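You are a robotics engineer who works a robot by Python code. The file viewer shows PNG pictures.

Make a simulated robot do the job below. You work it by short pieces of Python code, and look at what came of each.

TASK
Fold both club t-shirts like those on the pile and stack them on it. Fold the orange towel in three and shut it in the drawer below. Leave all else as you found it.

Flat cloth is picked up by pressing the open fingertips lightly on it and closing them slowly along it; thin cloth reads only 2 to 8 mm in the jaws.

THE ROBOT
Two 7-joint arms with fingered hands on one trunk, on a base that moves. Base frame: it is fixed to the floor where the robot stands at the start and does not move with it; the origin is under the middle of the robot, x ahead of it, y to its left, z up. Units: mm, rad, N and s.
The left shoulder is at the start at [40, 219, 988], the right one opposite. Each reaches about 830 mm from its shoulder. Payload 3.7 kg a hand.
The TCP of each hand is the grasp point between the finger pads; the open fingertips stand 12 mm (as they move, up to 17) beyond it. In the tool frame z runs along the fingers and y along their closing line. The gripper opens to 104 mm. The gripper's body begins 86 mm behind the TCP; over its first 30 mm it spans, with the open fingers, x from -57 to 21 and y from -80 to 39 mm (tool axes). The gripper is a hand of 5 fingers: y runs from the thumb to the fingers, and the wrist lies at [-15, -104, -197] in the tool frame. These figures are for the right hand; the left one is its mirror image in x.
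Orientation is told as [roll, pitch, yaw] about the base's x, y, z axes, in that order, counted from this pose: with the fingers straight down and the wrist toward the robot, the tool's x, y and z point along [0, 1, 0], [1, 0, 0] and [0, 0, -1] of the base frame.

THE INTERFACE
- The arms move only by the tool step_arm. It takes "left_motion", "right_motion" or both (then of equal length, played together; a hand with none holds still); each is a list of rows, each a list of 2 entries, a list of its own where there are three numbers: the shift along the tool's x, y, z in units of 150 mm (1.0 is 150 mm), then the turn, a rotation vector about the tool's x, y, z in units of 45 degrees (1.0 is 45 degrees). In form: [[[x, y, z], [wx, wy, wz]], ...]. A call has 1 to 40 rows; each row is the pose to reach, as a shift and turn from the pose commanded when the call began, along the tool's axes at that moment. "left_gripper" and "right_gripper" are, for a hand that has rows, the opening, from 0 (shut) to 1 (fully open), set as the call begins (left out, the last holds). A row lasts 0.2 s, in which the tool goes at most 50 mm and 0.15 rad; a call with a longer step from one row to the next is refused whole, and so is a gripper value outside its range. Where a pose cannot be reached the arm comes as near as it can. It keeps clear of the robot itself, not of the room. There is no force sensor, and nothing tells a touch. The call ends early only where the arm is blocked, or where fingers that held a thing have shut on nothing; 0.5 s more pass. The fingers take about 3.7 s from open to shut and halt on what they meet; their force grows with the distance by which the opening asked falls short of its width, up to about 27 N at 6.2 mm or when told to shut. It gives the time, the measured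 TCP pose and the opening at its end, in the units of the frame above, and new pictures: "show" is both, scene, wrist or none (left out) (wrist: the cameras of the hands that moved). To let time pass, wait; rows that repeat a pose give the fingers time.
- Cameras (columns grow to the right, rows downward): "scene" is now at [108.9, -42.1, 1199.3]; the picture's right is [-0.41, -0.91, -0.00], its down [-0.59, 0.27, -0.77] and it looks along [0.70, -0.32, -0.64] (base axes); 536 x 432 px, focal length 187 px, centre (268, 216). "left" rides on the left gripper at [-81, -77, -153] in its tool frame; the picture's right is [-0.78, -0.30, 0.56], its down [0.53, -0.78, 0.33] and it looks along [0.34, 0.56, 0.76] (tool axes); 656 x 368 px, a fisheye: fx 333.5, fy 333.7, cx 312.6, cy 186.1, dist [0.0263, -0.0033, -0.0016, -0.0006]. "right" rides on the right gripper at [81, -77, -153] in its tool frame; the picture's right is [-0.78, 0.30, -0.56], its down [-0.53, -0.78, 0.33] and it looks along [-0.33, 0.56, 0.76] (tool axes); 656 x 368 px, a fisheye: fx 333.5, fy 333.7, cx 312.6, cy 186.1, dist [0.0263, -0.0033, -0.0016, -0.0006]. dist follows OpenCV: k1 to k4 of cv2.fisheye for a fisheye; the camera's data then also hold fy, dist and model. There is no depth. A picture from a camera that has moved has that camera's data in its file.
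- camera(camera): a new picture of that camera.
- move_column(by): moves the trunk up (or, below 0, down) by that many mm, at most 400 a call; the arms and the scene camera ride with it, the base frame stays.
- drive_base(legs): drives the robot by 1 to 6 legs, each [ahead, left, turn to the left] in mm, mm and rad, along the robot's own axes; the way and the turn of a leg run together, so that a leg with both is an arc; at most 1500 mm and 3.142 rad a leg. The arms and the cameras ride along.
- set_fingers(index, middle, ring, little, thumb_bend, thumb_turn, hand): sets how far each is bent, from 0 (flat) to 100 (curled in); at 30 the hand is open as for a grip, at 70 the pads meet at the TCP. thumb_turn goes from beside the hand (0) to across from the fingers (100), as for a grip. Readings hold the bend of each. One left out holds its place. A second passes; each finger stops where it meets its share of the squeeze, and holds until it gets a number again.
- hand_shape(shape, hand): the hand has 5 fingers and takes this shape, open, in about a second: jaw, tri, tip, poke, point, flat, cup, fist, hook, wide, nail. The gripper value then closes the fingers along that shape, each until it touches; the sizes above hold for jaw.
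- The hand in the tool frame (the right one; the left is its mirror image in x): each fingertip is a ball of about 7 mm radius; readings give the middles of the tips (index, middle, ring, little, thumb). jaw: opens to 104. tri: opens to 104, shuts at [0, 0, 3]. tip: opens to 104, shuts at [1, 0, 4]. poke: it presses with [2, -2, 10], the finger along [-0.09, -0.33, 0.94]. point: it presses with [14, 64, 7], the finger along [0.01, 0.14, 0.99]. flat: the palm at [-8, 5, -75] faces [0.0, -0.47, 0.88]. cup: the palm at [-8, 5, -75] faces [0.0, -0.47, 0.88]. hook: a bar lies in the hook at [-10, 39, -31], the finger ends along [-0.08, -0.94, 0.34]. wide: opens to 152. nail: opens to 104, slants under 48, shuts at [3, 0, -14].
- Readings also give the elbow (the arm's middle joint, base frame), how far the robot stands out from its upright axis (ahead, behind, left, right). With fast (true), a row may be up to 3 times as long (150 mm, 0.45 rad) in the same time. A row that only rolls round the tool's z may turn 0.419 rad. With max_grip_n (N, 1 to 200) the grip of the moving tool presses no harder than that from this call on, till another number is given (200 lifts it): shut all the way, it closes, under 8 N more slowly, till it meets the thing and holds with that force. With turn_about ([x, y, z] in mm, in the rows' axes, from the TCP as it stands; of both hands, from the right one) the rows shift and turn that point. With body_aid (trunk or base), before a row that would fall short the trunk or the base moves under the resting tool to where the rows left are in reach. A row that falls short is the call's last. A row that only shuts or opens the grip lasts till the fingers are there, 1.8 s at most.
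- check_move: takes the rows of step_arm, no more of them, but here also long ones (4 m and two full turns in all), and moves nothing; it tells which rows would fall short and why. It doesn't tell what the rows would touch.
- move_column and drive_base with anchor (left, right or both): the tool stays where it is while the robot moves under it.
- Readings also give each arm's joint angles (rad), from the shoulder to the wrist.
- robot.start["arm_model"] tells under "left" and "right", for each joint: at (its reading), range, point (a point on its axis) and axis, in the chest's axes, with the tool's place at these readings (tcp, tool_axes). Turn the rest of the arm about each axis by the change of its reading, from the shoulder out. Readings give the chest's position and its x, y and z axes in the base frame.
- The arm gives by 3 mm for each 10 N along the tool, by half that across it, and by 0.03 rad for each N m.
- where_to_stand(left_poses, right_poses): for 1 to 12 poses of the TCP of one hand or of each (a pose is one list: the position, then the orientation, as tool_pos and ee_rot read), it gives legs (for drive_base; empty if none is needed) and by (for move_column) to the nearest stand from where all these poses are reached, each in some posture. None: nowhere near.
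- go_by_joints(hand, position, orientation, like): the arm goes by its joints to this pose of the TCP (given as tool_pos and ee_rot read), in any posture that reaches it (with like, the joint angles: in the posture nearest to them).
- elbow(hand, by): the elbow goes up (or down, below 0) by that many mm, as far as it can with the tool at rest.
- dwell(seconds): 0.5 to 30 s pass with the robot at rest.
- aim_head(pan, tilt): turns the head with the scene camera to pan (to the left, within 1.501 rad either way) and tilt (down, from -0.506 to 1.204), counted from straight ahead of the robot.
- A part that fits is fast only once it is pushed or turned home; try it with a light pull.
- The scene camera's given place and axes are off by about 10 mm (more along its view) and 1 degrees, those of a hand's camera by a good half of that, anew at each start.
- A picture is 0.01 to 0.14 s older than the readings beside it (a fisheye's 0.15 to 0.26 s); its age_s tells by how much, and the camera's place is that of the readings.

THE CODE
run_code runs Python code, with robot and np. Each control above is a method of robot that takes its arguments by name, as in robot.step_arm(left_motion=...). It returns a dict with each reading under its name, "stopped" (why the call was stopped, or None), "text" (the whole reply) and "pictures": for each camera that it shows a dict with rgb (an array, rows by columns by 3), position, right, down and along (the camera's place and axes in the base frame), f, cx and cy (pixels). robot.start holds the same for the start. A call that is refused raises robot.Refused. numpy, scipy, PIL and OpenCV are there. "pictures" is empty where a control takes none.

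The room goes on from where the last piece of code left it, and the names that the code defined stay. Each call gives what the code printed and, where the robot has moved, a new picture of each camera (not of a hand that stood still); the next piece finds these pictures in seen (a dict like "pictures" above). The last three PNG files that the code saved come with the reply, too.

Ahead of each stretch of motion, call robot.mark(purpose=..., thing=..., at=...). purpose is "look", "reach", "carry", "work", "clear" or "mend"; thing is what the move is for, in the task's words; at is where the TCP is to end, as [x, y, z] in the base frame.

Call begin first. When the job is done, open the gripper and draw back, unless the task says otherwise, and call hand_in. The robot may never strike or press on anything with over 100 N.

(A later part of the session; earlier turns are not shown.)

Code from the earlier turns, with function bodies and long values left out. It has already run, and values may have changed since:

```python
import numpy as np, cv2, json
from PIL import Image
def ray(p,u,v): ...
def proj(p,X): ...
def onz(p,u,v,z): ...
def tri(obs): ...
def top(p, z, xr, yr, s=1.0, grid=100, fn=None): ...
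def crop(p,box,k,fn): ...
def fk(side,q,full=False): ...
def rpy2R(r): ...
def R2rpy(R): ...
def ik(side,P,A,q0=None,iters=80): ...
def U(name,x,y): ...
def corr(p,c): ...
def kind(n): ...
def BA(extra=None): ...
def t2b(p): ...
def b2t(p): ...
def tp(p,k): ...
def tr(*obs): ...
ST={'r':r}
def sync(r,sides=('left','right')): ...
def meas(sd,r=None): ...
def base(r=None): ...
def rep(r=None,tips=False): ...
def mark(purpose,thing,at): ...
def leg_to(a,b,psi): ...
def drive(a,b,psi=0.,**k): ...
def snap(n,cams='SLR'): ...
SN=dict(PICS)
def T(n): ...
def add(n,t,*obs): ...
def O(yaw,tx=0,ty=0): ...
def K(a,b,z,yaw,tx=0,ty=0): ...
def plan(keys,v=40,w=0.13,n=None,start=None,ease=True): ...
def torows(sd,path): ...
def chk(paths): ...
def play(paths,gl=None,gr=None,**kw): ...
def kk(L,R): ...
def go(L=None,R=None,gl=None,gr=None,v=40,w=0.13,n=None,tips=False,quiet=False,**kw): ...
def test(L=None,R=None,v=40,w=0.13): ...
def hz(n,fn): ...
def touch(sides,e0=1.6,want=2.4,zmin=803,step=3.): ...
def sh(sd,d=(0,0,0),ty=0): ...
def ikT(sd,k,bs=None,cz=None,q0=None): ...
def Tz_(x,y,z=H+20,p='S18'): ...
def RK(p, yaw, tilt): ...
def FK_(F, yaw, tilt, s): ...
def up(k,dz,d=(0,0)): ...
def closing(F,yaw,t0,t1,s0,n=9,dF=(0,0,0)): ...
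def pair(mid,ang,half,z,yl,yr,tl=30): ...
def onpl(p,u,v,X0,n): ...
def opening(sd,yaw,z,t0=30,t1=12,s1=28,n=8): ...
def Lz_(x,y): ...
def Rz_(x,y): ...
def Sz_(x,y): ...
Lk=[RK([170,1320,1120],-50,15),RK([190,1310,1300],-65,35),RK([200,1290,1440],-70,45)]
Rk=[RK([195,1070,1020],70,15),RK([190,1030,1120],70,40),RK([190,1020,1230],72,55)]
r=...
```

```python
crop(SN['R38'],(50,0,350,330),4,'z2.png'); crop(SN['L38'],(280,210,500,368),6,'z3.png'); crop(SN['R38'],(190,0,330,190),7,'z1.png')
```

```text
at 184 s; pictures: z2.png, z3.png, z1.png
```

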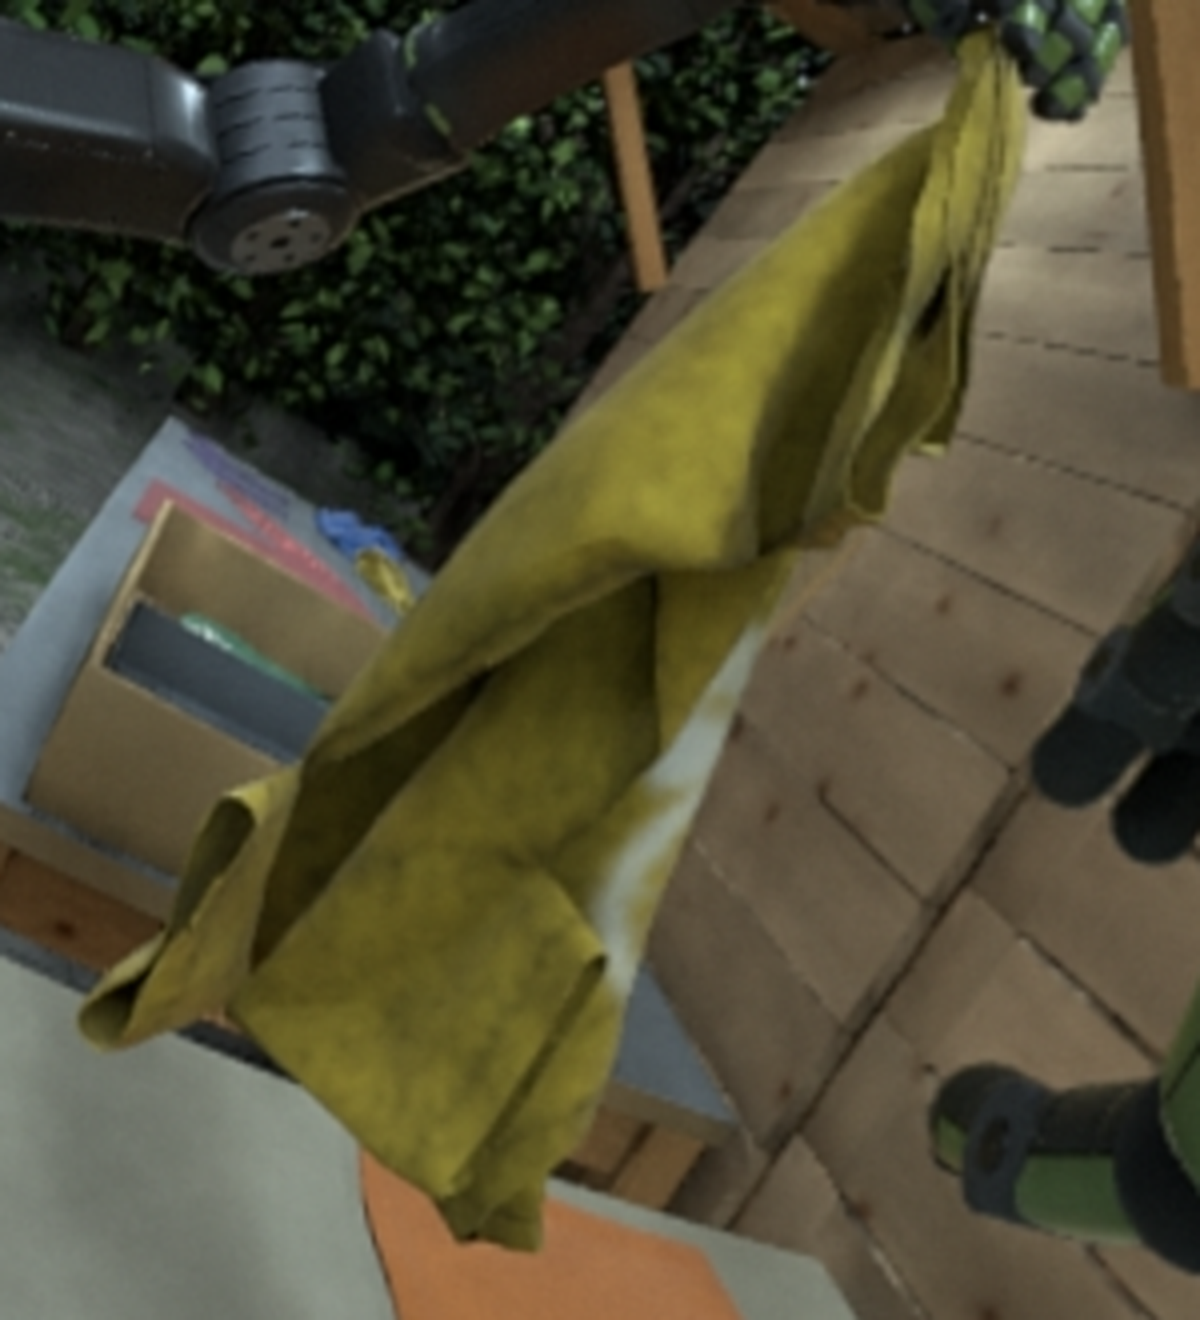

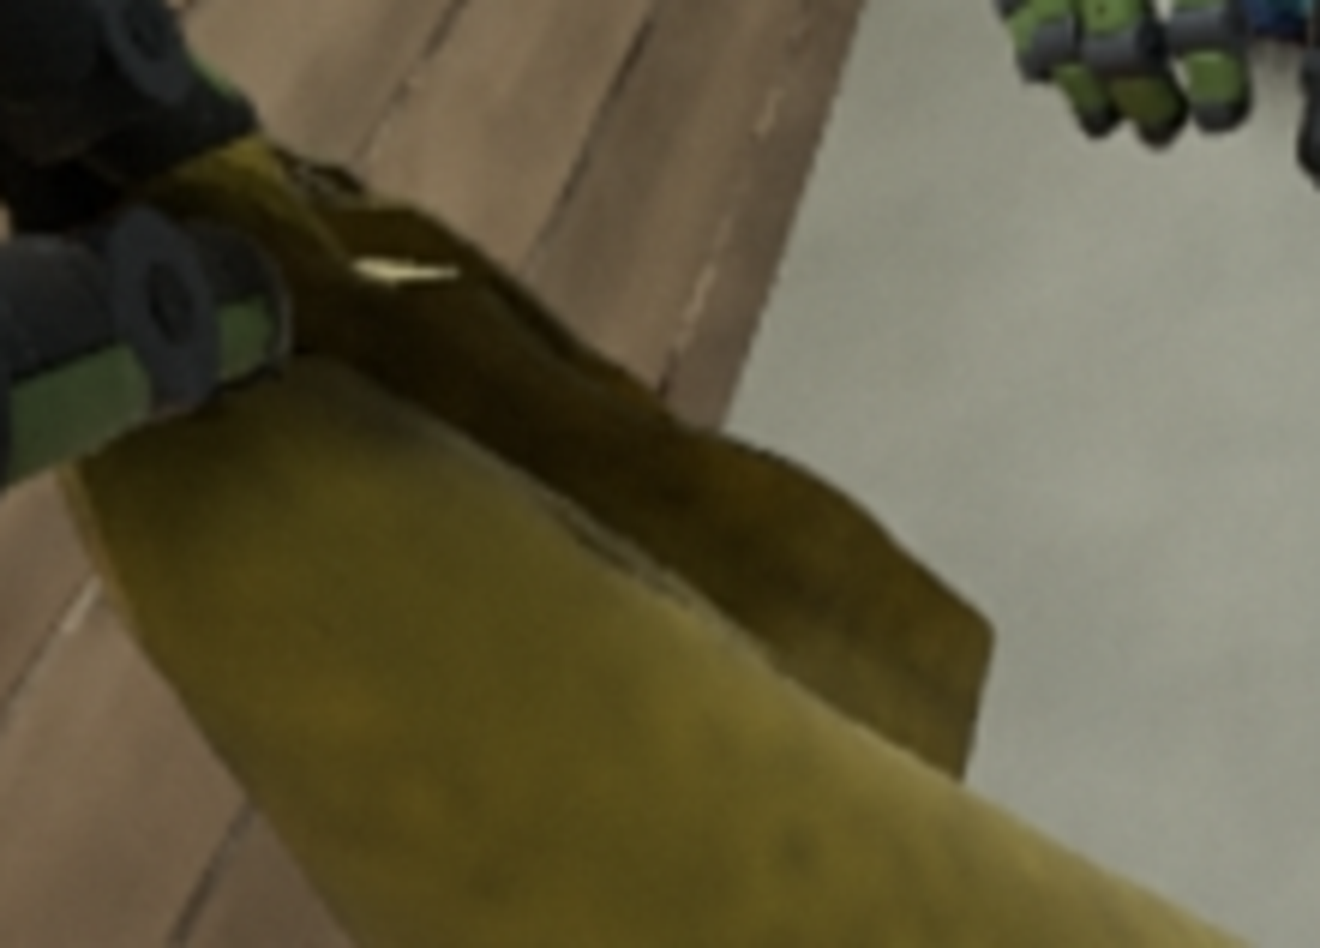

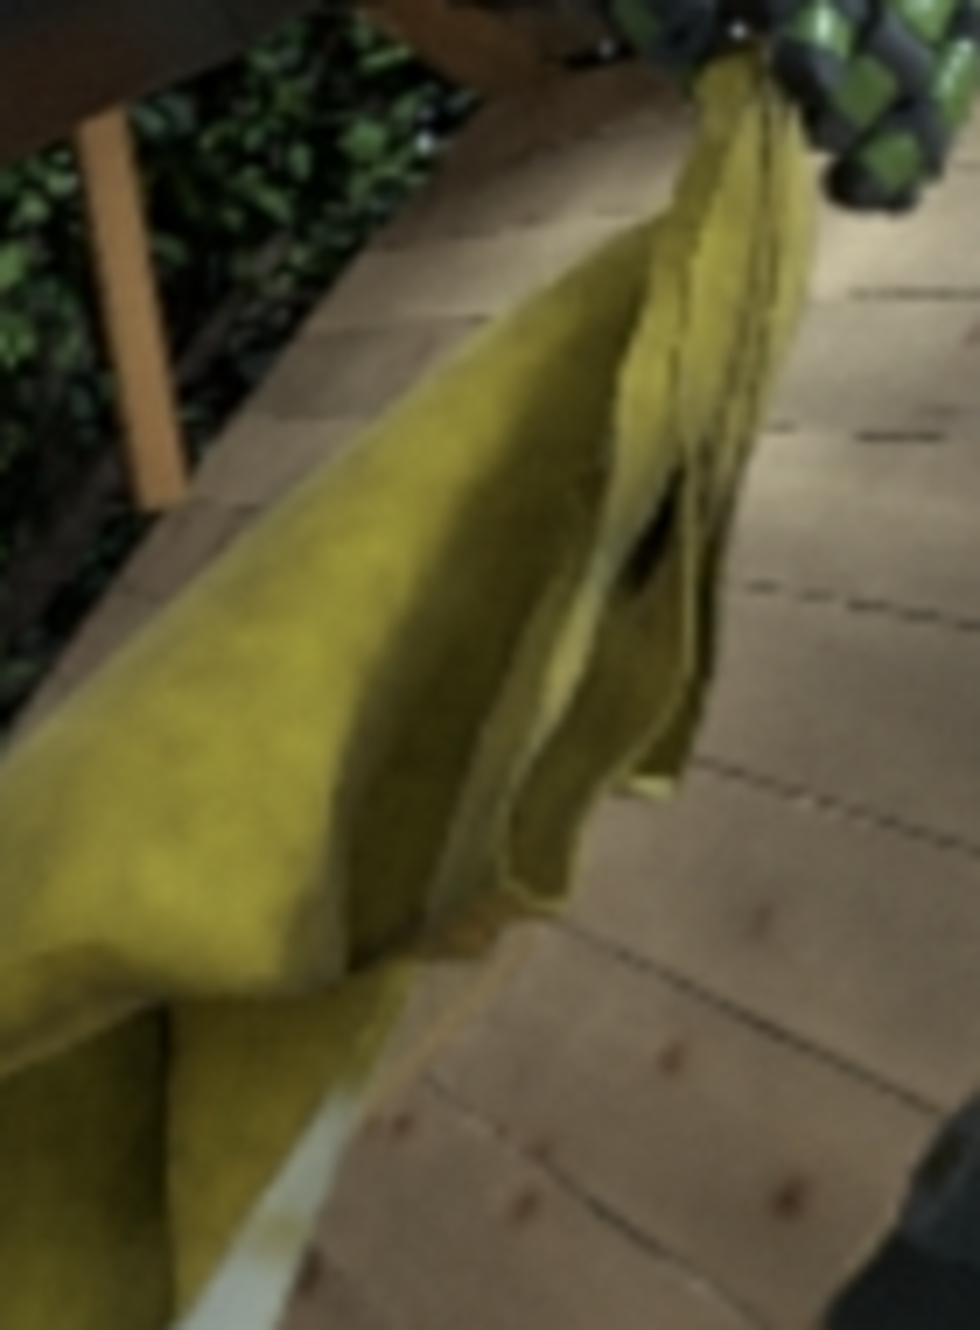

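```python
def A_(x,y): return (T('R38'),190+(x+.5)/7-.5,(y+.5)/7-.5)
def B_(x,y): return (T('S38'),150+(x+.5)/4-.5,60+(y+.5)/4-.5)
def C_(x,y): return (T('L38'),280+(x+.5)/6-.5,210+(y+.5)/6-.5)
def D_(x,y): return (T('R38'),50+(x+.5)/4-.5,(y+.5)/4-.5)
print('near corner',tri([A_(535,905),B_(495,545),C_(992,632)]),tri([A_(565,908),B_(495,545)]),tri([A_(505,880),C_(992,632)]))
print('far corner?',tri([A_(660,790),B_(495,545)]),tri([A_(660,790),B_(470,460)]),tri([A_(660,790),B_(480,500)]))
print('bulge',tri([D_(740,560),B_(428,632)]))
print('near sleeve',tri([D_(100,1050),B_(340,1093)]),tri([D_(225,795),B_(360,930)]))
print('far sleeve',tri([D_(600,955),B_(415,765)]),tri([D_(445,1200),B_(427,895)]))
crop(SN['S38'],(225,100,295,220),10,'z1.png')
```

```text
near corner (array([ 211.5, 1201.9, 1274.3]), [0.6, 1.5, 1.5]) (array([ 215.8, 1202.6, 1274.4]), [2.2, 2.2]) (array([ 208.1, 1203.8, 1276.1]), [2.2, 2.2])
far corner? (array([ 210.9, 1199.7, 1286.9]), [12.8, 12.8]) (array([ 226.9, 1216.9, 1306.7]), [5.0, 5.0]) (array([ 220.2, 1209.7, 1297.3]), [3.5, 3.5])
bulge (array([ 200. , 1234.9, 1239.5]), [7.0, 7.0])
near sleeve (array([ 122.1, 1285.2,  994.8]), [2.3, 2.3]) (array([ 122.6, 1267.3, 1107. ]), [3.6, 3.6])
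far sleeve (array([ 243.3, 1248.3, 1119.2]), [0.1, 0.1]) (array([ 239.4, 1242.8, 1017.6]), [1.2, 1.2])
at 184 s; pictures: z1.png
```

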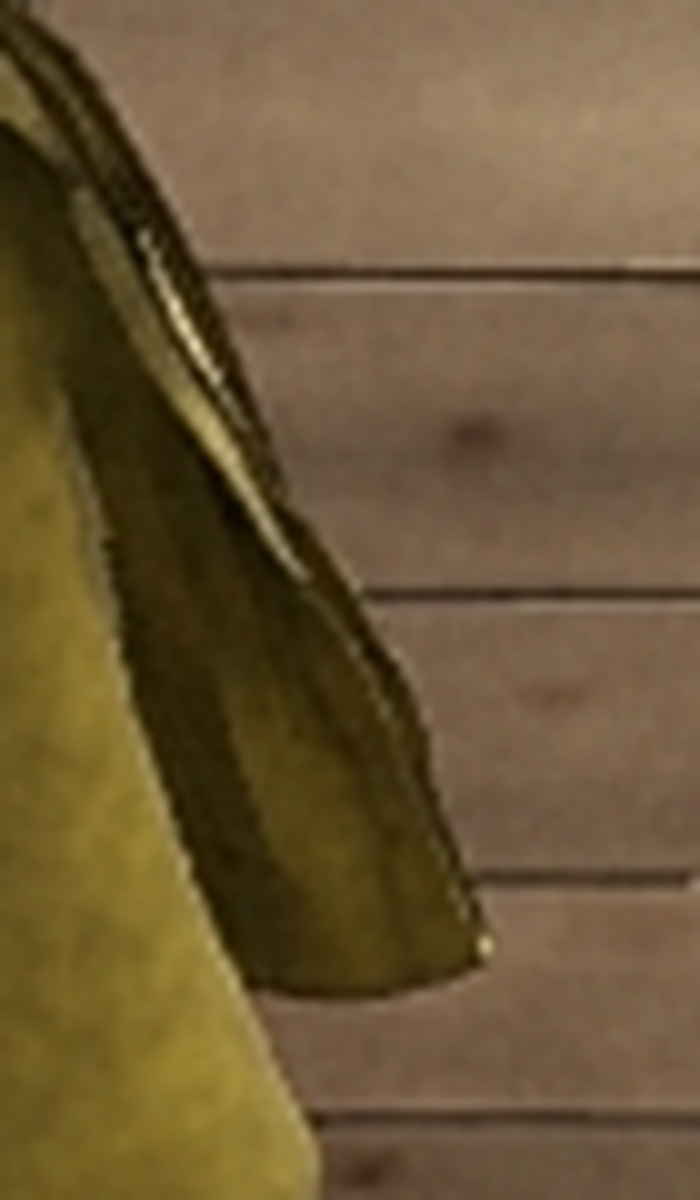

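```python
Rk=[K(208,1120,1255,0,100),K(212,1165,1266,0,108)]
r=test(None,Rk+[K(212,1219,1282,0,108)])
if 'every row' in r['text']:
    mark('reach','yellow club t-shirt',[212,1219,1282])
    go(None,Rk,v=32,gr=0.38)
    snap(39); crop(SN['R39'],(130,60,400,340),4,'z1.png')
    print(proj(T('R39'),[[211.5,1202,1274],[212,1219,1282]]))
```

```text
every row is in reach
right fingertips at the last pose, as now bent (base frame): [[1141.0, 510.0, 1289.0], [1142.0, 515.0, 1273.0], [1143.0, 516.0, 1257.0], [1144.0, 509.0, 1238.0], [1086.0, 524.0, 1283.0]]
t 188.2 stopped None base [-259.228 1224.066    0.003] chest z 1167.8
  left [ 200.  1291.7 1439.6] [  0.  -44.8 -70.2] err [-0.   1.7 -0.4] w 0.0 q [ 1.94  0.67 -0.9   1.38  2.13 -1.09 -0.21] elb [  18. 1626. 1273.]
  right [ 211.7 1166.7 1266.6] [107.8   0.   -0.1] err [-0.3  1.7  0.6] w 39.5 q [ 1.62  1.08 -1.54  2.17  2.38  0.28  0.98] elb [ -48.  734. 1177.]
[[292.47931157 248.02071857]
 [276.37833336 250.33645166]]
at 188 s; pictures: scene, right, z1.png
```

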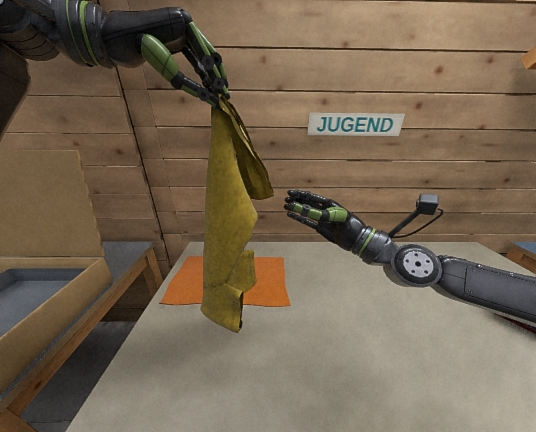

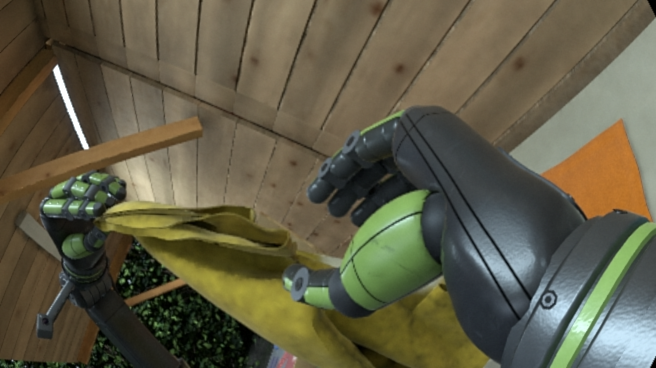

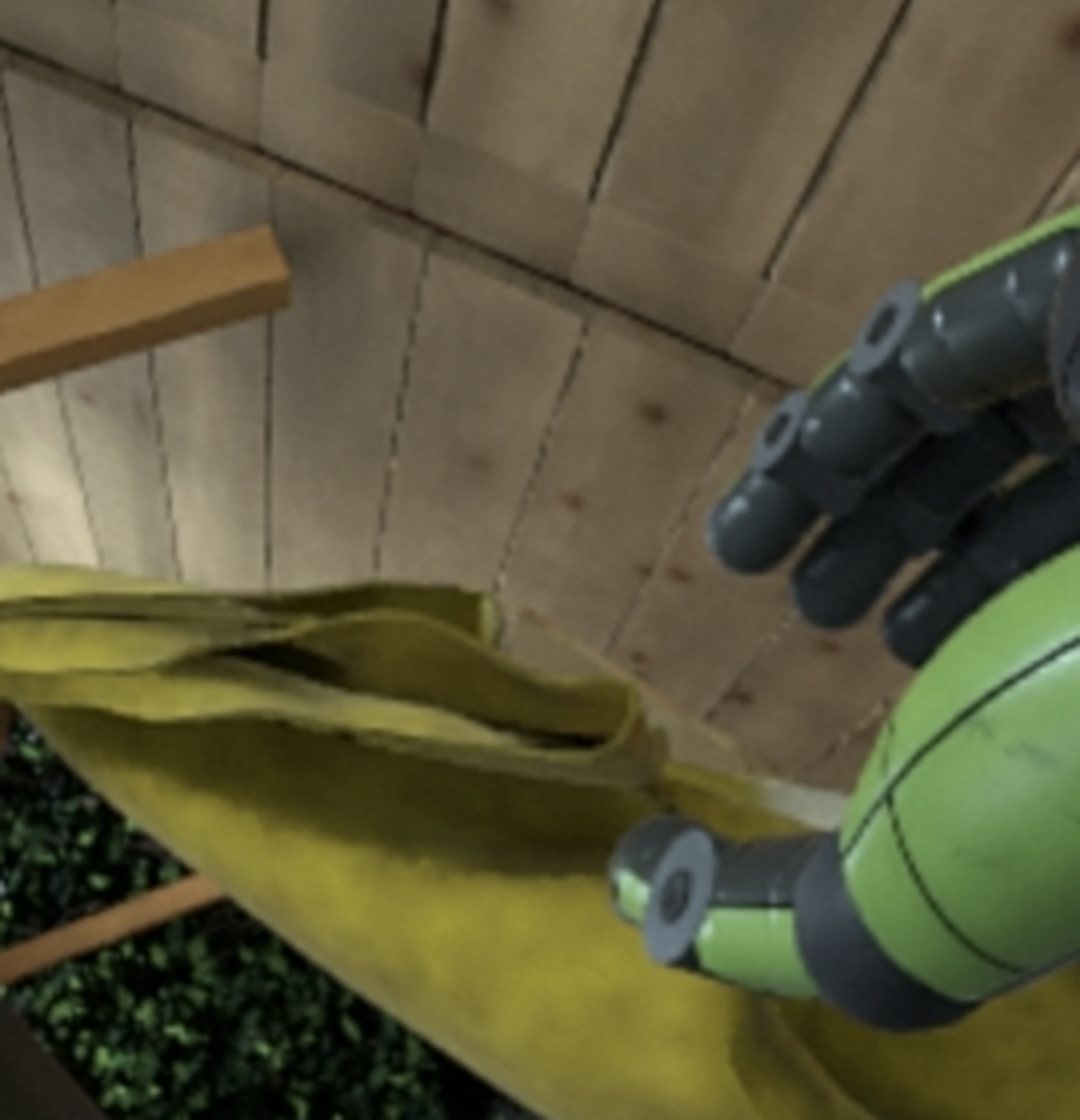

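```python
def E_(x,y): return (T('R39'),130+(x+.5)/4-.5,60+(y+.5)/4-.5)
print('near',tri([E_(632,715),(T('S39'),273.2,195.5)]),tri([E_(632,715),A_(535,905)]))
print('far',tri([E_(490,615),A_(655,790)]))
print('side fold far end',tri([E_(665,765),A_(470,958)]))
```

```text
near (array([ 216. , 1203.8, 1276.1]), [3.3, 3.3]) (array([ 230.8, 1238.1, 1276.6]), [1.4, 1.4])
far (array([ 262.5, 1291.1, 1312.6]), [1.5, 1.5])
side fold far end (array([ 234.2, 1258.3, 1264.1]), [0.3, 0.3])
at 188 s; pictures: none, as the robot has not moved
```

```python
mark('reach','yellow club t-shirt',[217,1220,1281])
go(None,[K(217,1220,1281,0,108)],v=18)
snap(40)
go(None,[sh('right')],gr=0,n=7,tips=True)
snap(41)
a=Image.fromarray(SN['R40']['rgb']).crop((180,130,400,330)).resize((770,700),Image.LANCZOS); b=Image.fromarray(SN['R41']['rgb']).crop((180,130,400,330)).resize((770,700),Image.LANCZOS)
Image.fromarray(np.hstack([a,b])).save('z1.png')
```

```text
t 190.3 stopped None base [-259.228 1224.066    0.003] chest z 1167.7
  left [ 200.  1292.3 1439.6] [  0.  -44.9 -70.2] err [ 0.   2.3 -0.4] w 0.0 q [ 1.94  0.67 -0.9   1.38  2.13 -1.09 -0.21] elb [  17. 1627. 1273.]
  right [ 217.1 1221.  1281. ] [107.8  -0.1  -0.1] err [0.1 1.  0. ] w 39.5 q [ 1.78  0.9  -1.67  2.13  2.59  0.42  0.84] elb [  -6.  768. 1210.]
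t 193.7 stopped None base [-259.228 1224.066    0.003] chest z 1167.7
  left [ 200.1 1292.2 1439.5] [  0.  -44.8 -70.2] err [ 0.1  2.2 -0.5] w 0.0 q [ 1.94  0.67 -0.9   1.38  2.13 -1.09 -0.21] elb [  17. 1626. 1273.]
     tips [[-7.1, 5.0, 5.0], [5.9, 3.6, 4.9], [28.3, -0.5, 1.6], [43.7, 1.7, -12.5], [-1.5, -10.0, 3.9]] [68.0, 70.0, 72.0, 72.0, 70.0, 100.0]
  right [ 217.1 1220.9 1281. ] [107.8  -0.1  -0.1] err [0.1 0.9 0. ] w 0.0 q [ 1.78  0.9  -1.67  2.13  2.59  0.42  0.84] elb [  -6.  768. 1210.]
     tips [[6.2, 2.0, 4.0], [-11.5, 0.8, 3.1], [-26.9, 0.0, 0.4], [-43.4, 2.0, -12.0], [-0.7, -8.7, 4.0]] [70.0, 72.0, 72.0, 72.0, 70.0, 100.0]
at 194 s; pictures: scene, right, z1.png
```

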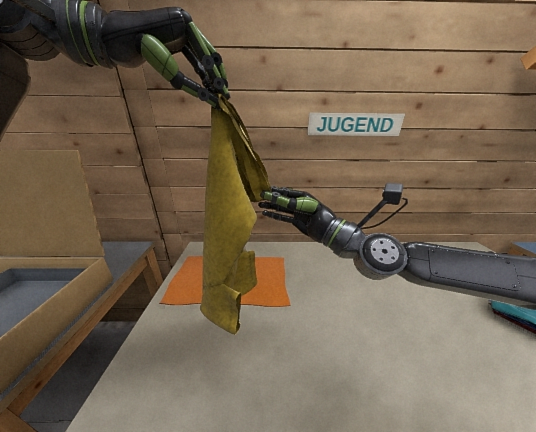

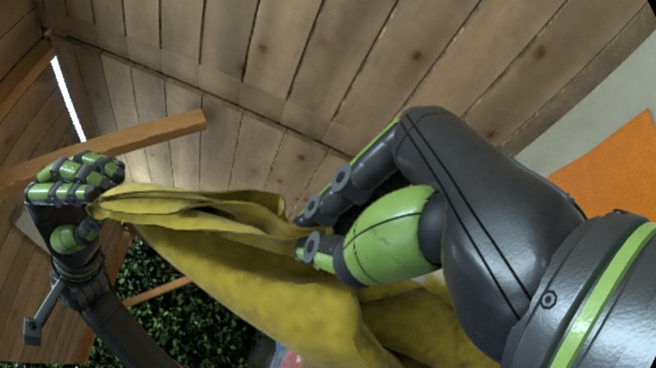

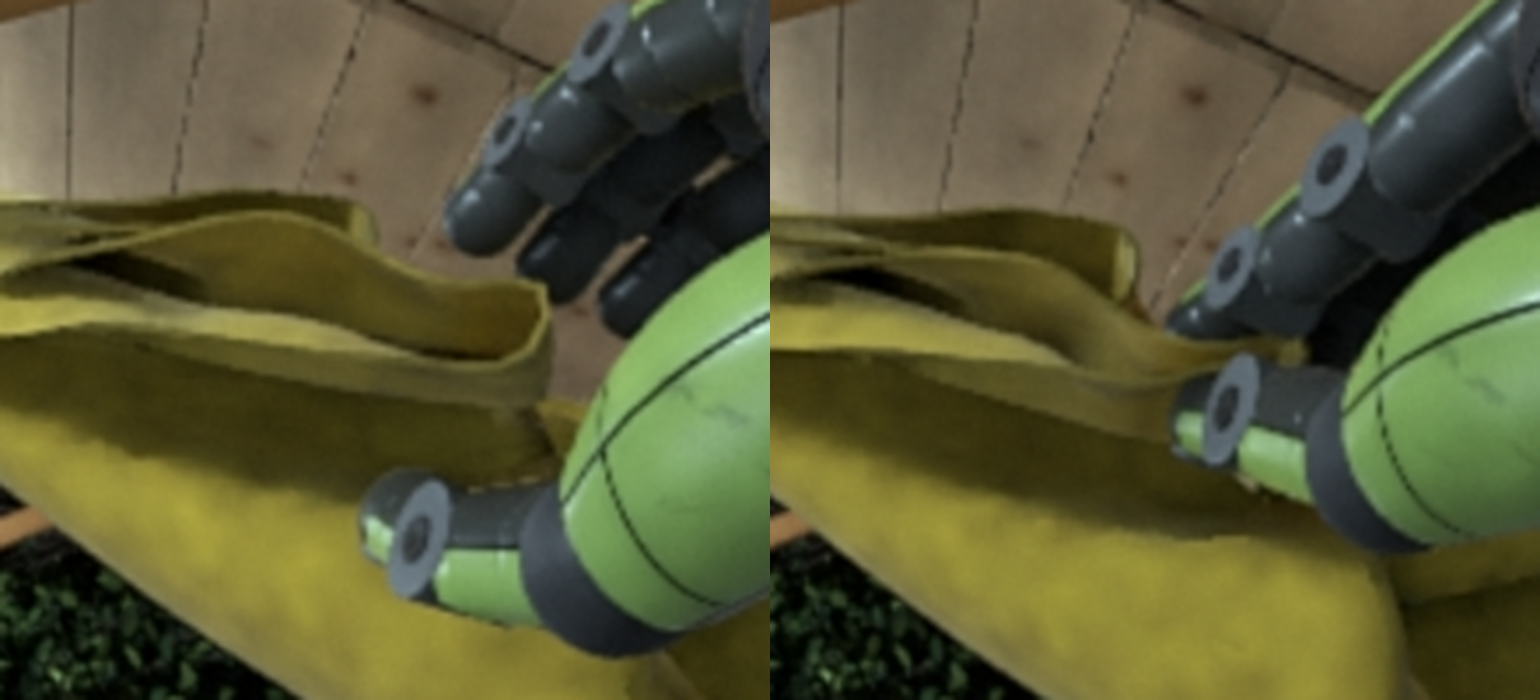

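```python
Rk=[K(217,1165,1360,0,75),K(215,1150,1440,5,40)]
Lk=[RK([202,1295,1400],-70,45),RK([205,1285,1345],-70,45)]
L2=[RK([200,1380,1300],-60,50),RK([195,1440,1200],-65,55)]
r=test(Lk+L2,Rk+[Rk[-1]]*2)
if 'every row' in r['text']:
    mark('work','yellow club t-shirt',Rk[-1][0])
    go(Lk,Rk,v=25)
    go([RK([205,1290,1343],-70,45)],gl=0.42,n=6,quiet=True)
    mark('reach','yellow club t-shirt',L2[-1][0])
    go(L2,v=32)
    ST['r']=robot.dwell(seconds=1.0)
    snap(42); crop(SN['S42'],(200,60,400,400),4,'z1.png'); crop(SN['L42'],(300,0,656,368),3,'z2.png')
```

```text
every row is in reach
left fingertips at the last pose, as now bent (base frame): [[1140.0, 725.0, 1201.0], [1153.0, 729.0, 1200.0], [1173.0, 739.0, 1199.0], [1186.0, 751.0, 1208.0], [1143.0, 735.0, 1189.0]]
right fingertips at the last pose, as now bent (base frame): [[1105.0, 453.0, 1441.0], [1101.0, 440.0, 1431.0], [1099.0, 426.0, 1423.0], [1098.0, 406.0, 1422.0], [1093.0, 450.0, 1436.0]]
t 196.5 stopped None base [-259.228 1224.066    0.003] chest z 1167.7
  left [ 204.6 1287.8 1345. ] [  0.  -45.  -70.1] err [-0.4  2.8  0. ] w 0.0 q [ 1.7   0.8  -0.9   1.67  2.09 -0.91 -0.23] elb [   9. 1659. 1211.]
  right [ 214.  1152.7 1440.3] [39.8 -3.3  3.9] err [-1.   2.7  0.3] w 0.0 q [ 2.65  0.56 -1.9   1.23  2.36 -1.17  0.91] elb [ -78.  852. 1411.]
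t 202.2 stopped None base [-259.228 1224.066    0.003] chest z 1167.6
  left [ 194.7 1441.6 1199.6] [  0.1 -54.9 -64.8] err [-0.3  1.6 -0.4] w 43.4 q [ 0.8   1.3  -0.45  1.87  2.66 -0.76 -1.01] elb [-140. 1744. 1115.]
  right [ 214.3 1152.7 1440.2] [40.  -3.3  4. ] err [-0.7  2.7  0.2] w 0.0 q [ 2.65  0.56 -1.9   1.23  2.36 -1.16  0.91] elb [ -77.  851. 1411.]
at 203 s; pictures: scene, right, left, z1.png, z2.png
```

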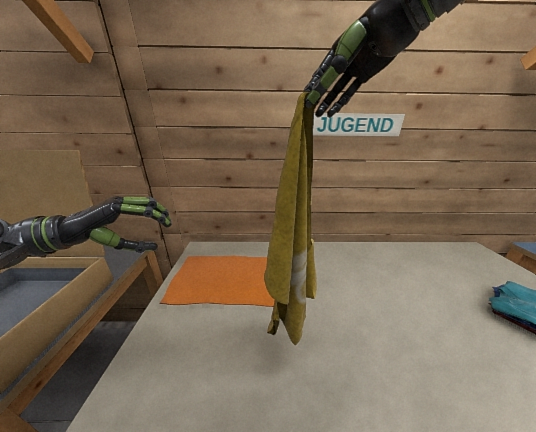

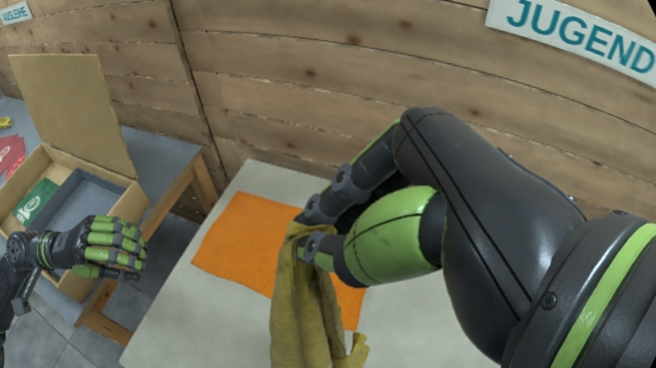

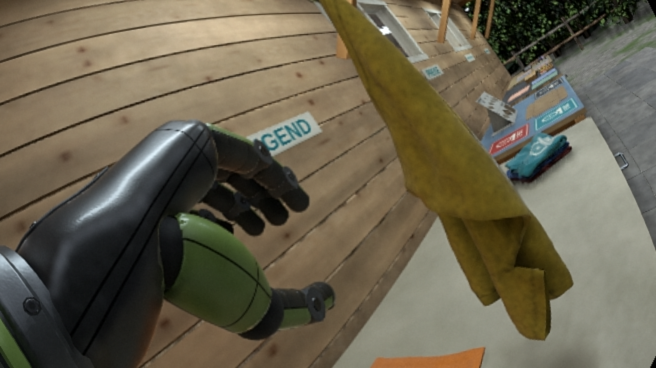

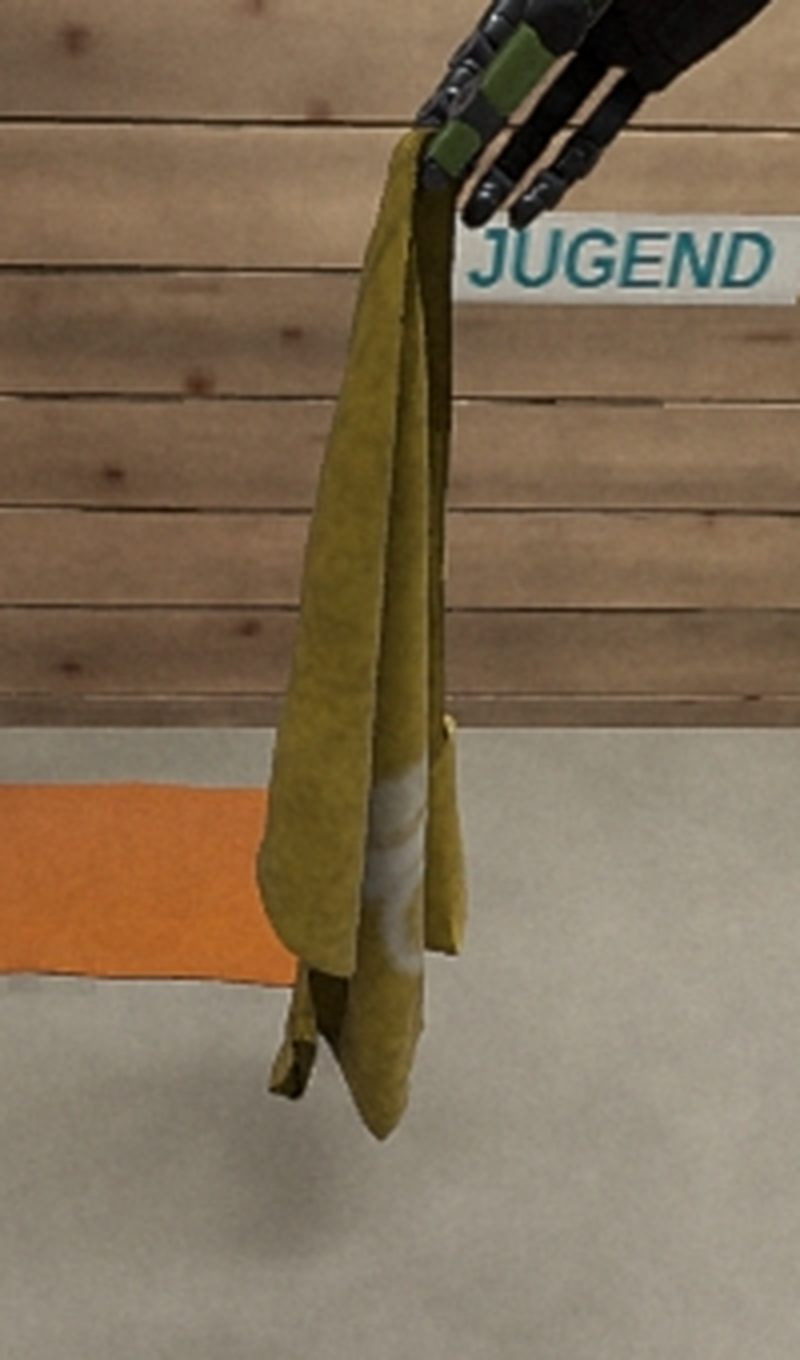

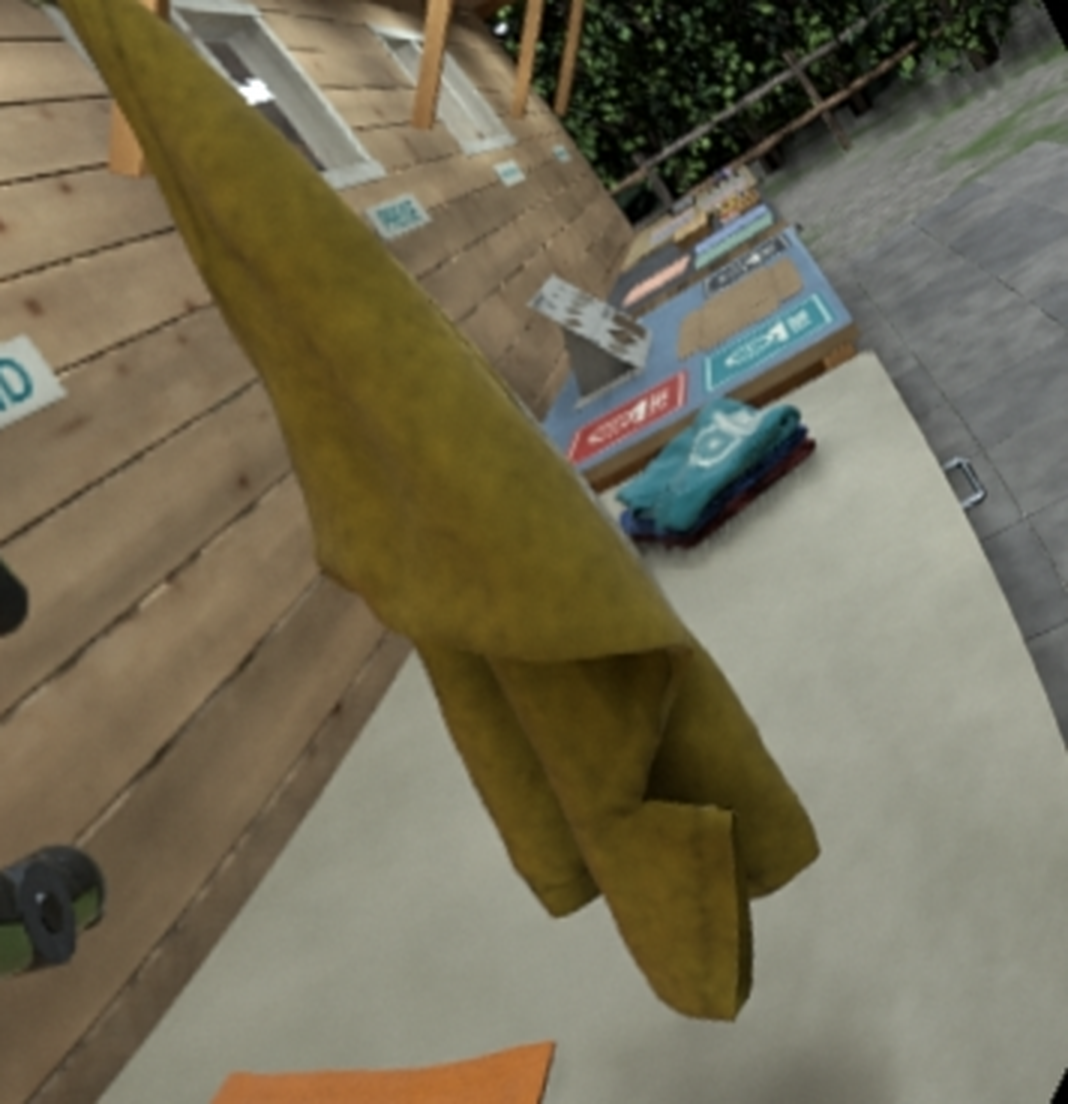

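```python
Pp=meas('right')[0]
o,d=ray(T('L42'),406.5,189.5)
for t in range(300,480,20):
    X=o+d*t; print(t,X.round(),round(np.linalg.norm(X-Pp)),((proj(T('S42'),X)-[200,60])*4).round(),proj(T('R42'),X).round())
def F_(x,y): return (T('L42'),300+(x+.5)/3-.5,(y+.5)/3-.5)
def G_(x,y): return (T('S42'),200+(x+.5)/4-.5,60+(y+.5)/4-.5)
print('fold corner',tri([F_(690,645),G_(352,975)]),'sleeve',tri([F_(738,1020),G_(295,1098)]),'low',tri([F_(820,850),G_(383,1140)]),'other sleeve',tri([F_(555,917),G_(458,953)]))
crop(SN['R42'],(240,200,400,368),6,'z1.png')
```

```text
300 [ 206. 1300. 1173.] 305 [115. 722.] [223. 307.]
320 [ 217. 1283. 1170.] 300 [149. 716.] [237. 306.]
340 [ 227. 1266. 1167.] 296 [181. 711.] [252. 305.]
360 [ 238. 1250. 1164.] 294 [212. 706.] [266. 304.]
380 [ 248. 1233. 1160.] 293 [241. 701.] [280. 302.]
400 [ 259. 1216. 1157.] 293 [269. 697.] [295. 301.]
420 [ 270. 1200. 1154.] 295 [295. 692.] [309. 299.]
440 [ 280. 1183. 1151.] 298 [320. 688.] [323. 297.]
460 [ 291. 1166. 1148.] 302 [344. 684.] [336. 295.]
fold corner (array([ 154., 1171., 1047.]), [3.1, 3.1]) sleeve (array([ 198.4, 1196.7,  867.3]), [2.3, 2.3]) low (array([ 145.2, 1145. ,  911.4]), [2.8, 2.8]) other sleeve (array([ 350.1, 1042.7,  838.8]), [4.8, 4.8])
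at 203 s; pictures: z1.png
```

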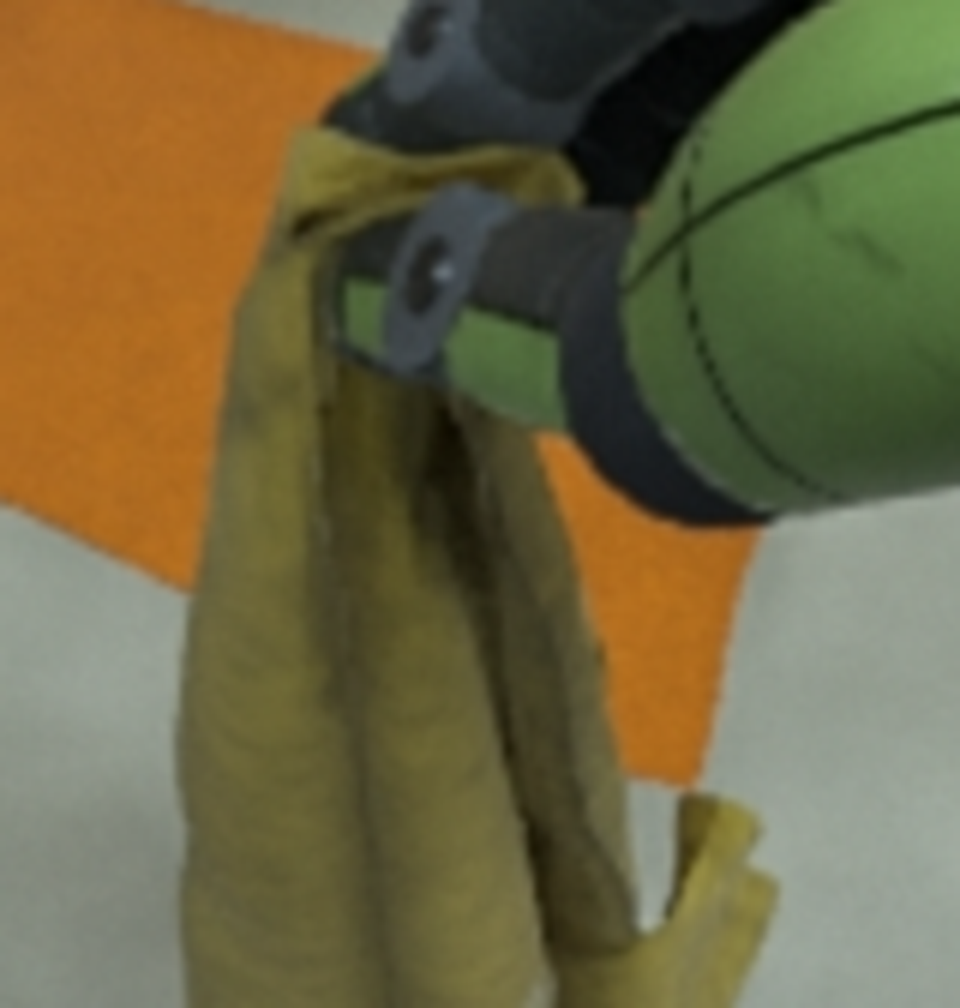

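```python
def ecrop(p,box,k,fn,gain=True):
    im=p['rgb'][box[1]:box[3],box[0]:box[2]].astype(np.float32)
    im=cv2.resize(im,None,fx=k,fy=k,interpolation=cv2.INTER_CUBIC)
    g=im.mean(2,keepdims=True); bl=cv2.GaussianBlur(g,(0,0),k*10)[...,None]
    im=im*(130/np.maximum(bl,25))**0.8
    im=im+1.0*(im-cv2.GaussianBlur(im,(0,0),k*2.5))
    Image.fromarray(np.clip(im,0,255).astype(np.uint8)).save(fn)
snap(43)
ecrop(SN['L43'],(310,0,590,350),4,'z2.png'); ecrop(SN['S43'],(250,180,335,350),8,'z1.png')
print(tri([G_(452,718),(T('R42'),360,333)]), tri([G_(452,718),(T('L42'),406.5,189.5)]),tri([(T('R42'),360,333),(T('L42'),406.5,189.5)]))
```

```text
(array([ 245.7, 1111.8, 1153.2]), [4.9, 4.9]) (array([ 326.7, 1089.2, 1120. ]), [17.5, 17.5]) (array([ 278.9, 1131. , 1136.8]), [29.5, 29.5])
at 203 s; pictures: z2.png, z1.png
```

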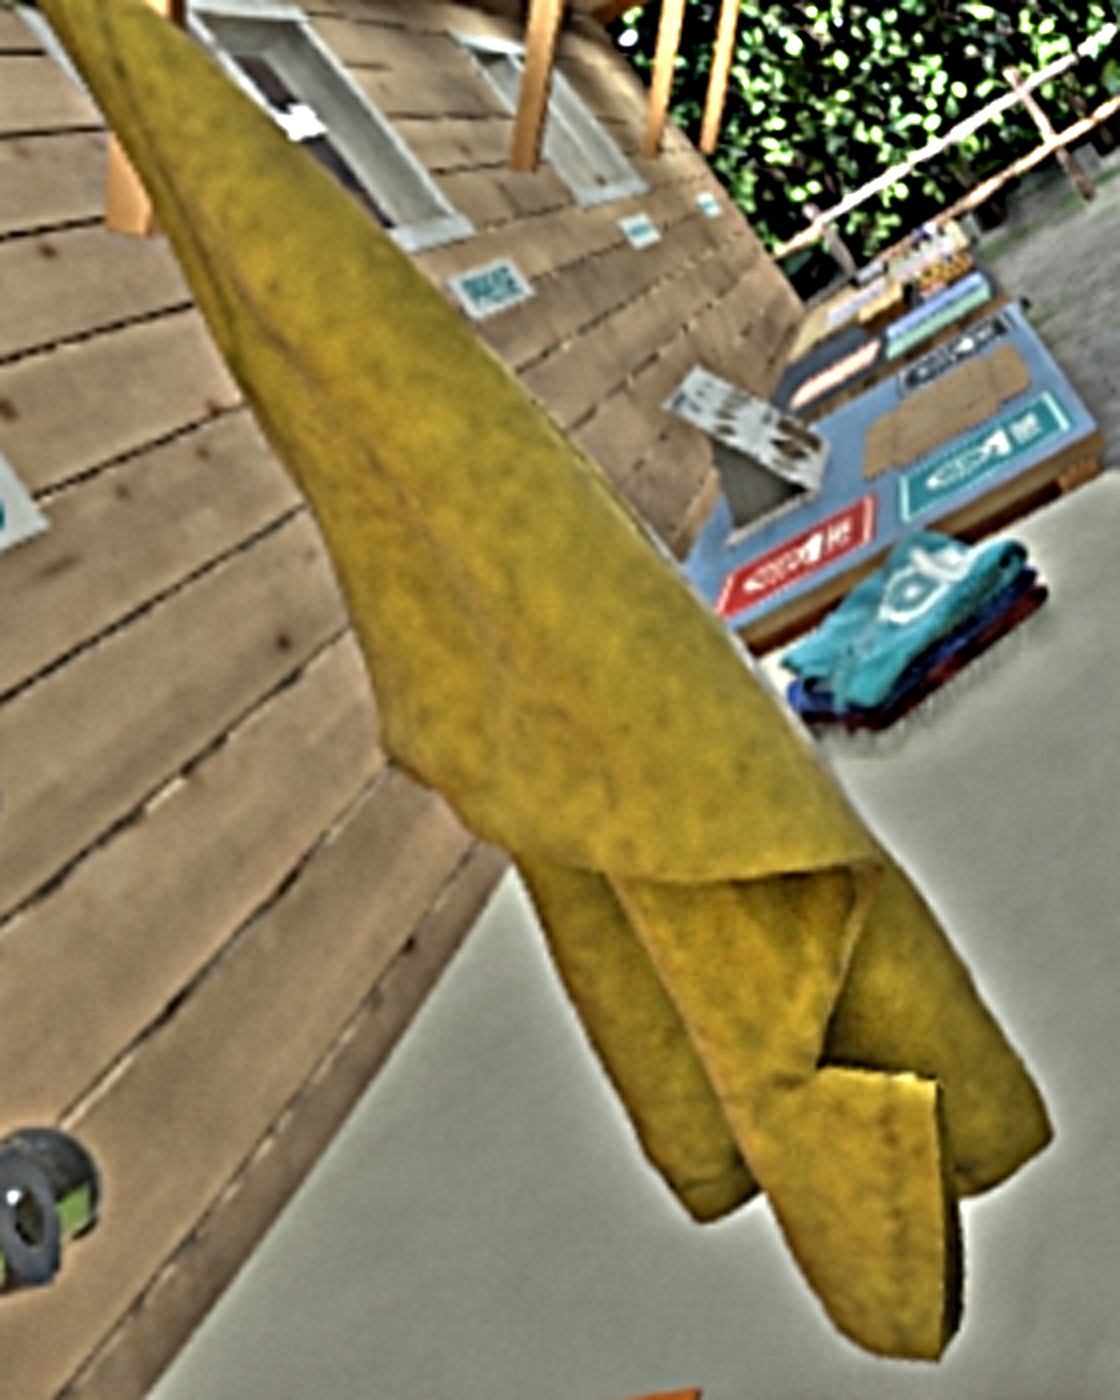

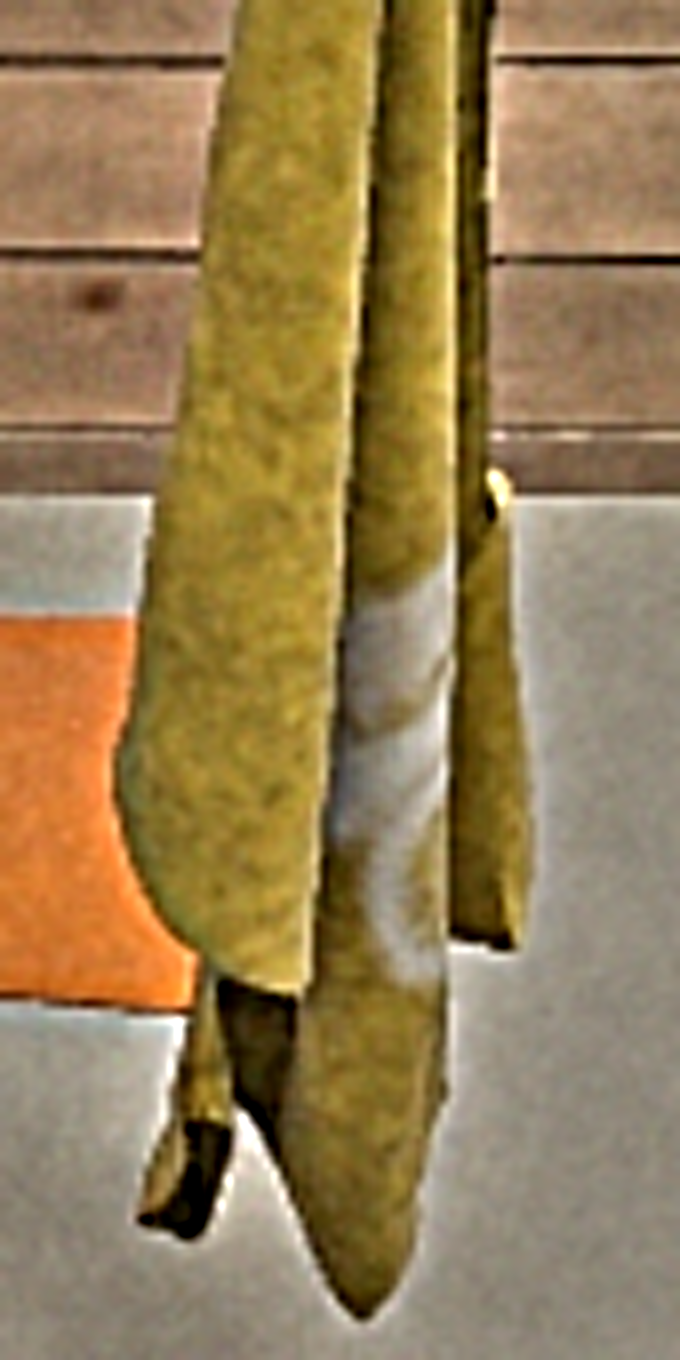

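```python
Rk=[RK([205,1150,1440],100,40)]
r=test(None,Rk)
if 'every row' in r['text']:
    mark('work','yellow club t-shirt',Rk[-1][0])
    go(None,Rk,w=0.11)
    ST['r']=robot.dwell(seconds=1.5)
    snap(44); crop(SN['S44'],(200,60,400,400),4,'z1.png'); ecrop(SN['L44'],(310,0,630,368),3,'z2.png')
```

```text
every row is in reach
right fingertips at the last pose, as now bent (base frame): [[1085.0, 454.0, 1439.0], [1102.0, 451.0, 1439.0], [1118.0, 448.0, 1440.0], [1134.0, 441.0, 1451.0], [1092.0, 444.0, 1432.0]]
t 208.0 stopped None base [-259.228 1224.066    0.003] chest z 1167.1
  left [ 194.9 1441.4 1199.6] [  0.  -54.9 -64.8] err [-0.1  1.4 -0.4] w 43.4 q [ 0.8   1.3  -0.45  1.87  2.66 -0.76 -1.01] elb [-141. 1745. 1115.]
  right [ 204.9 1150.9 1439.9] [  0.2 -39.9  99.9] err [-0.1  0.9 -0.1] w 0.0 q [ 2.04  0.34 -0.92  0.63  2.5  -1.68 -0.75] elb [  50.  913. 1317.]
at 210 s; pictures: scene, right, z1.png, z2.png
```

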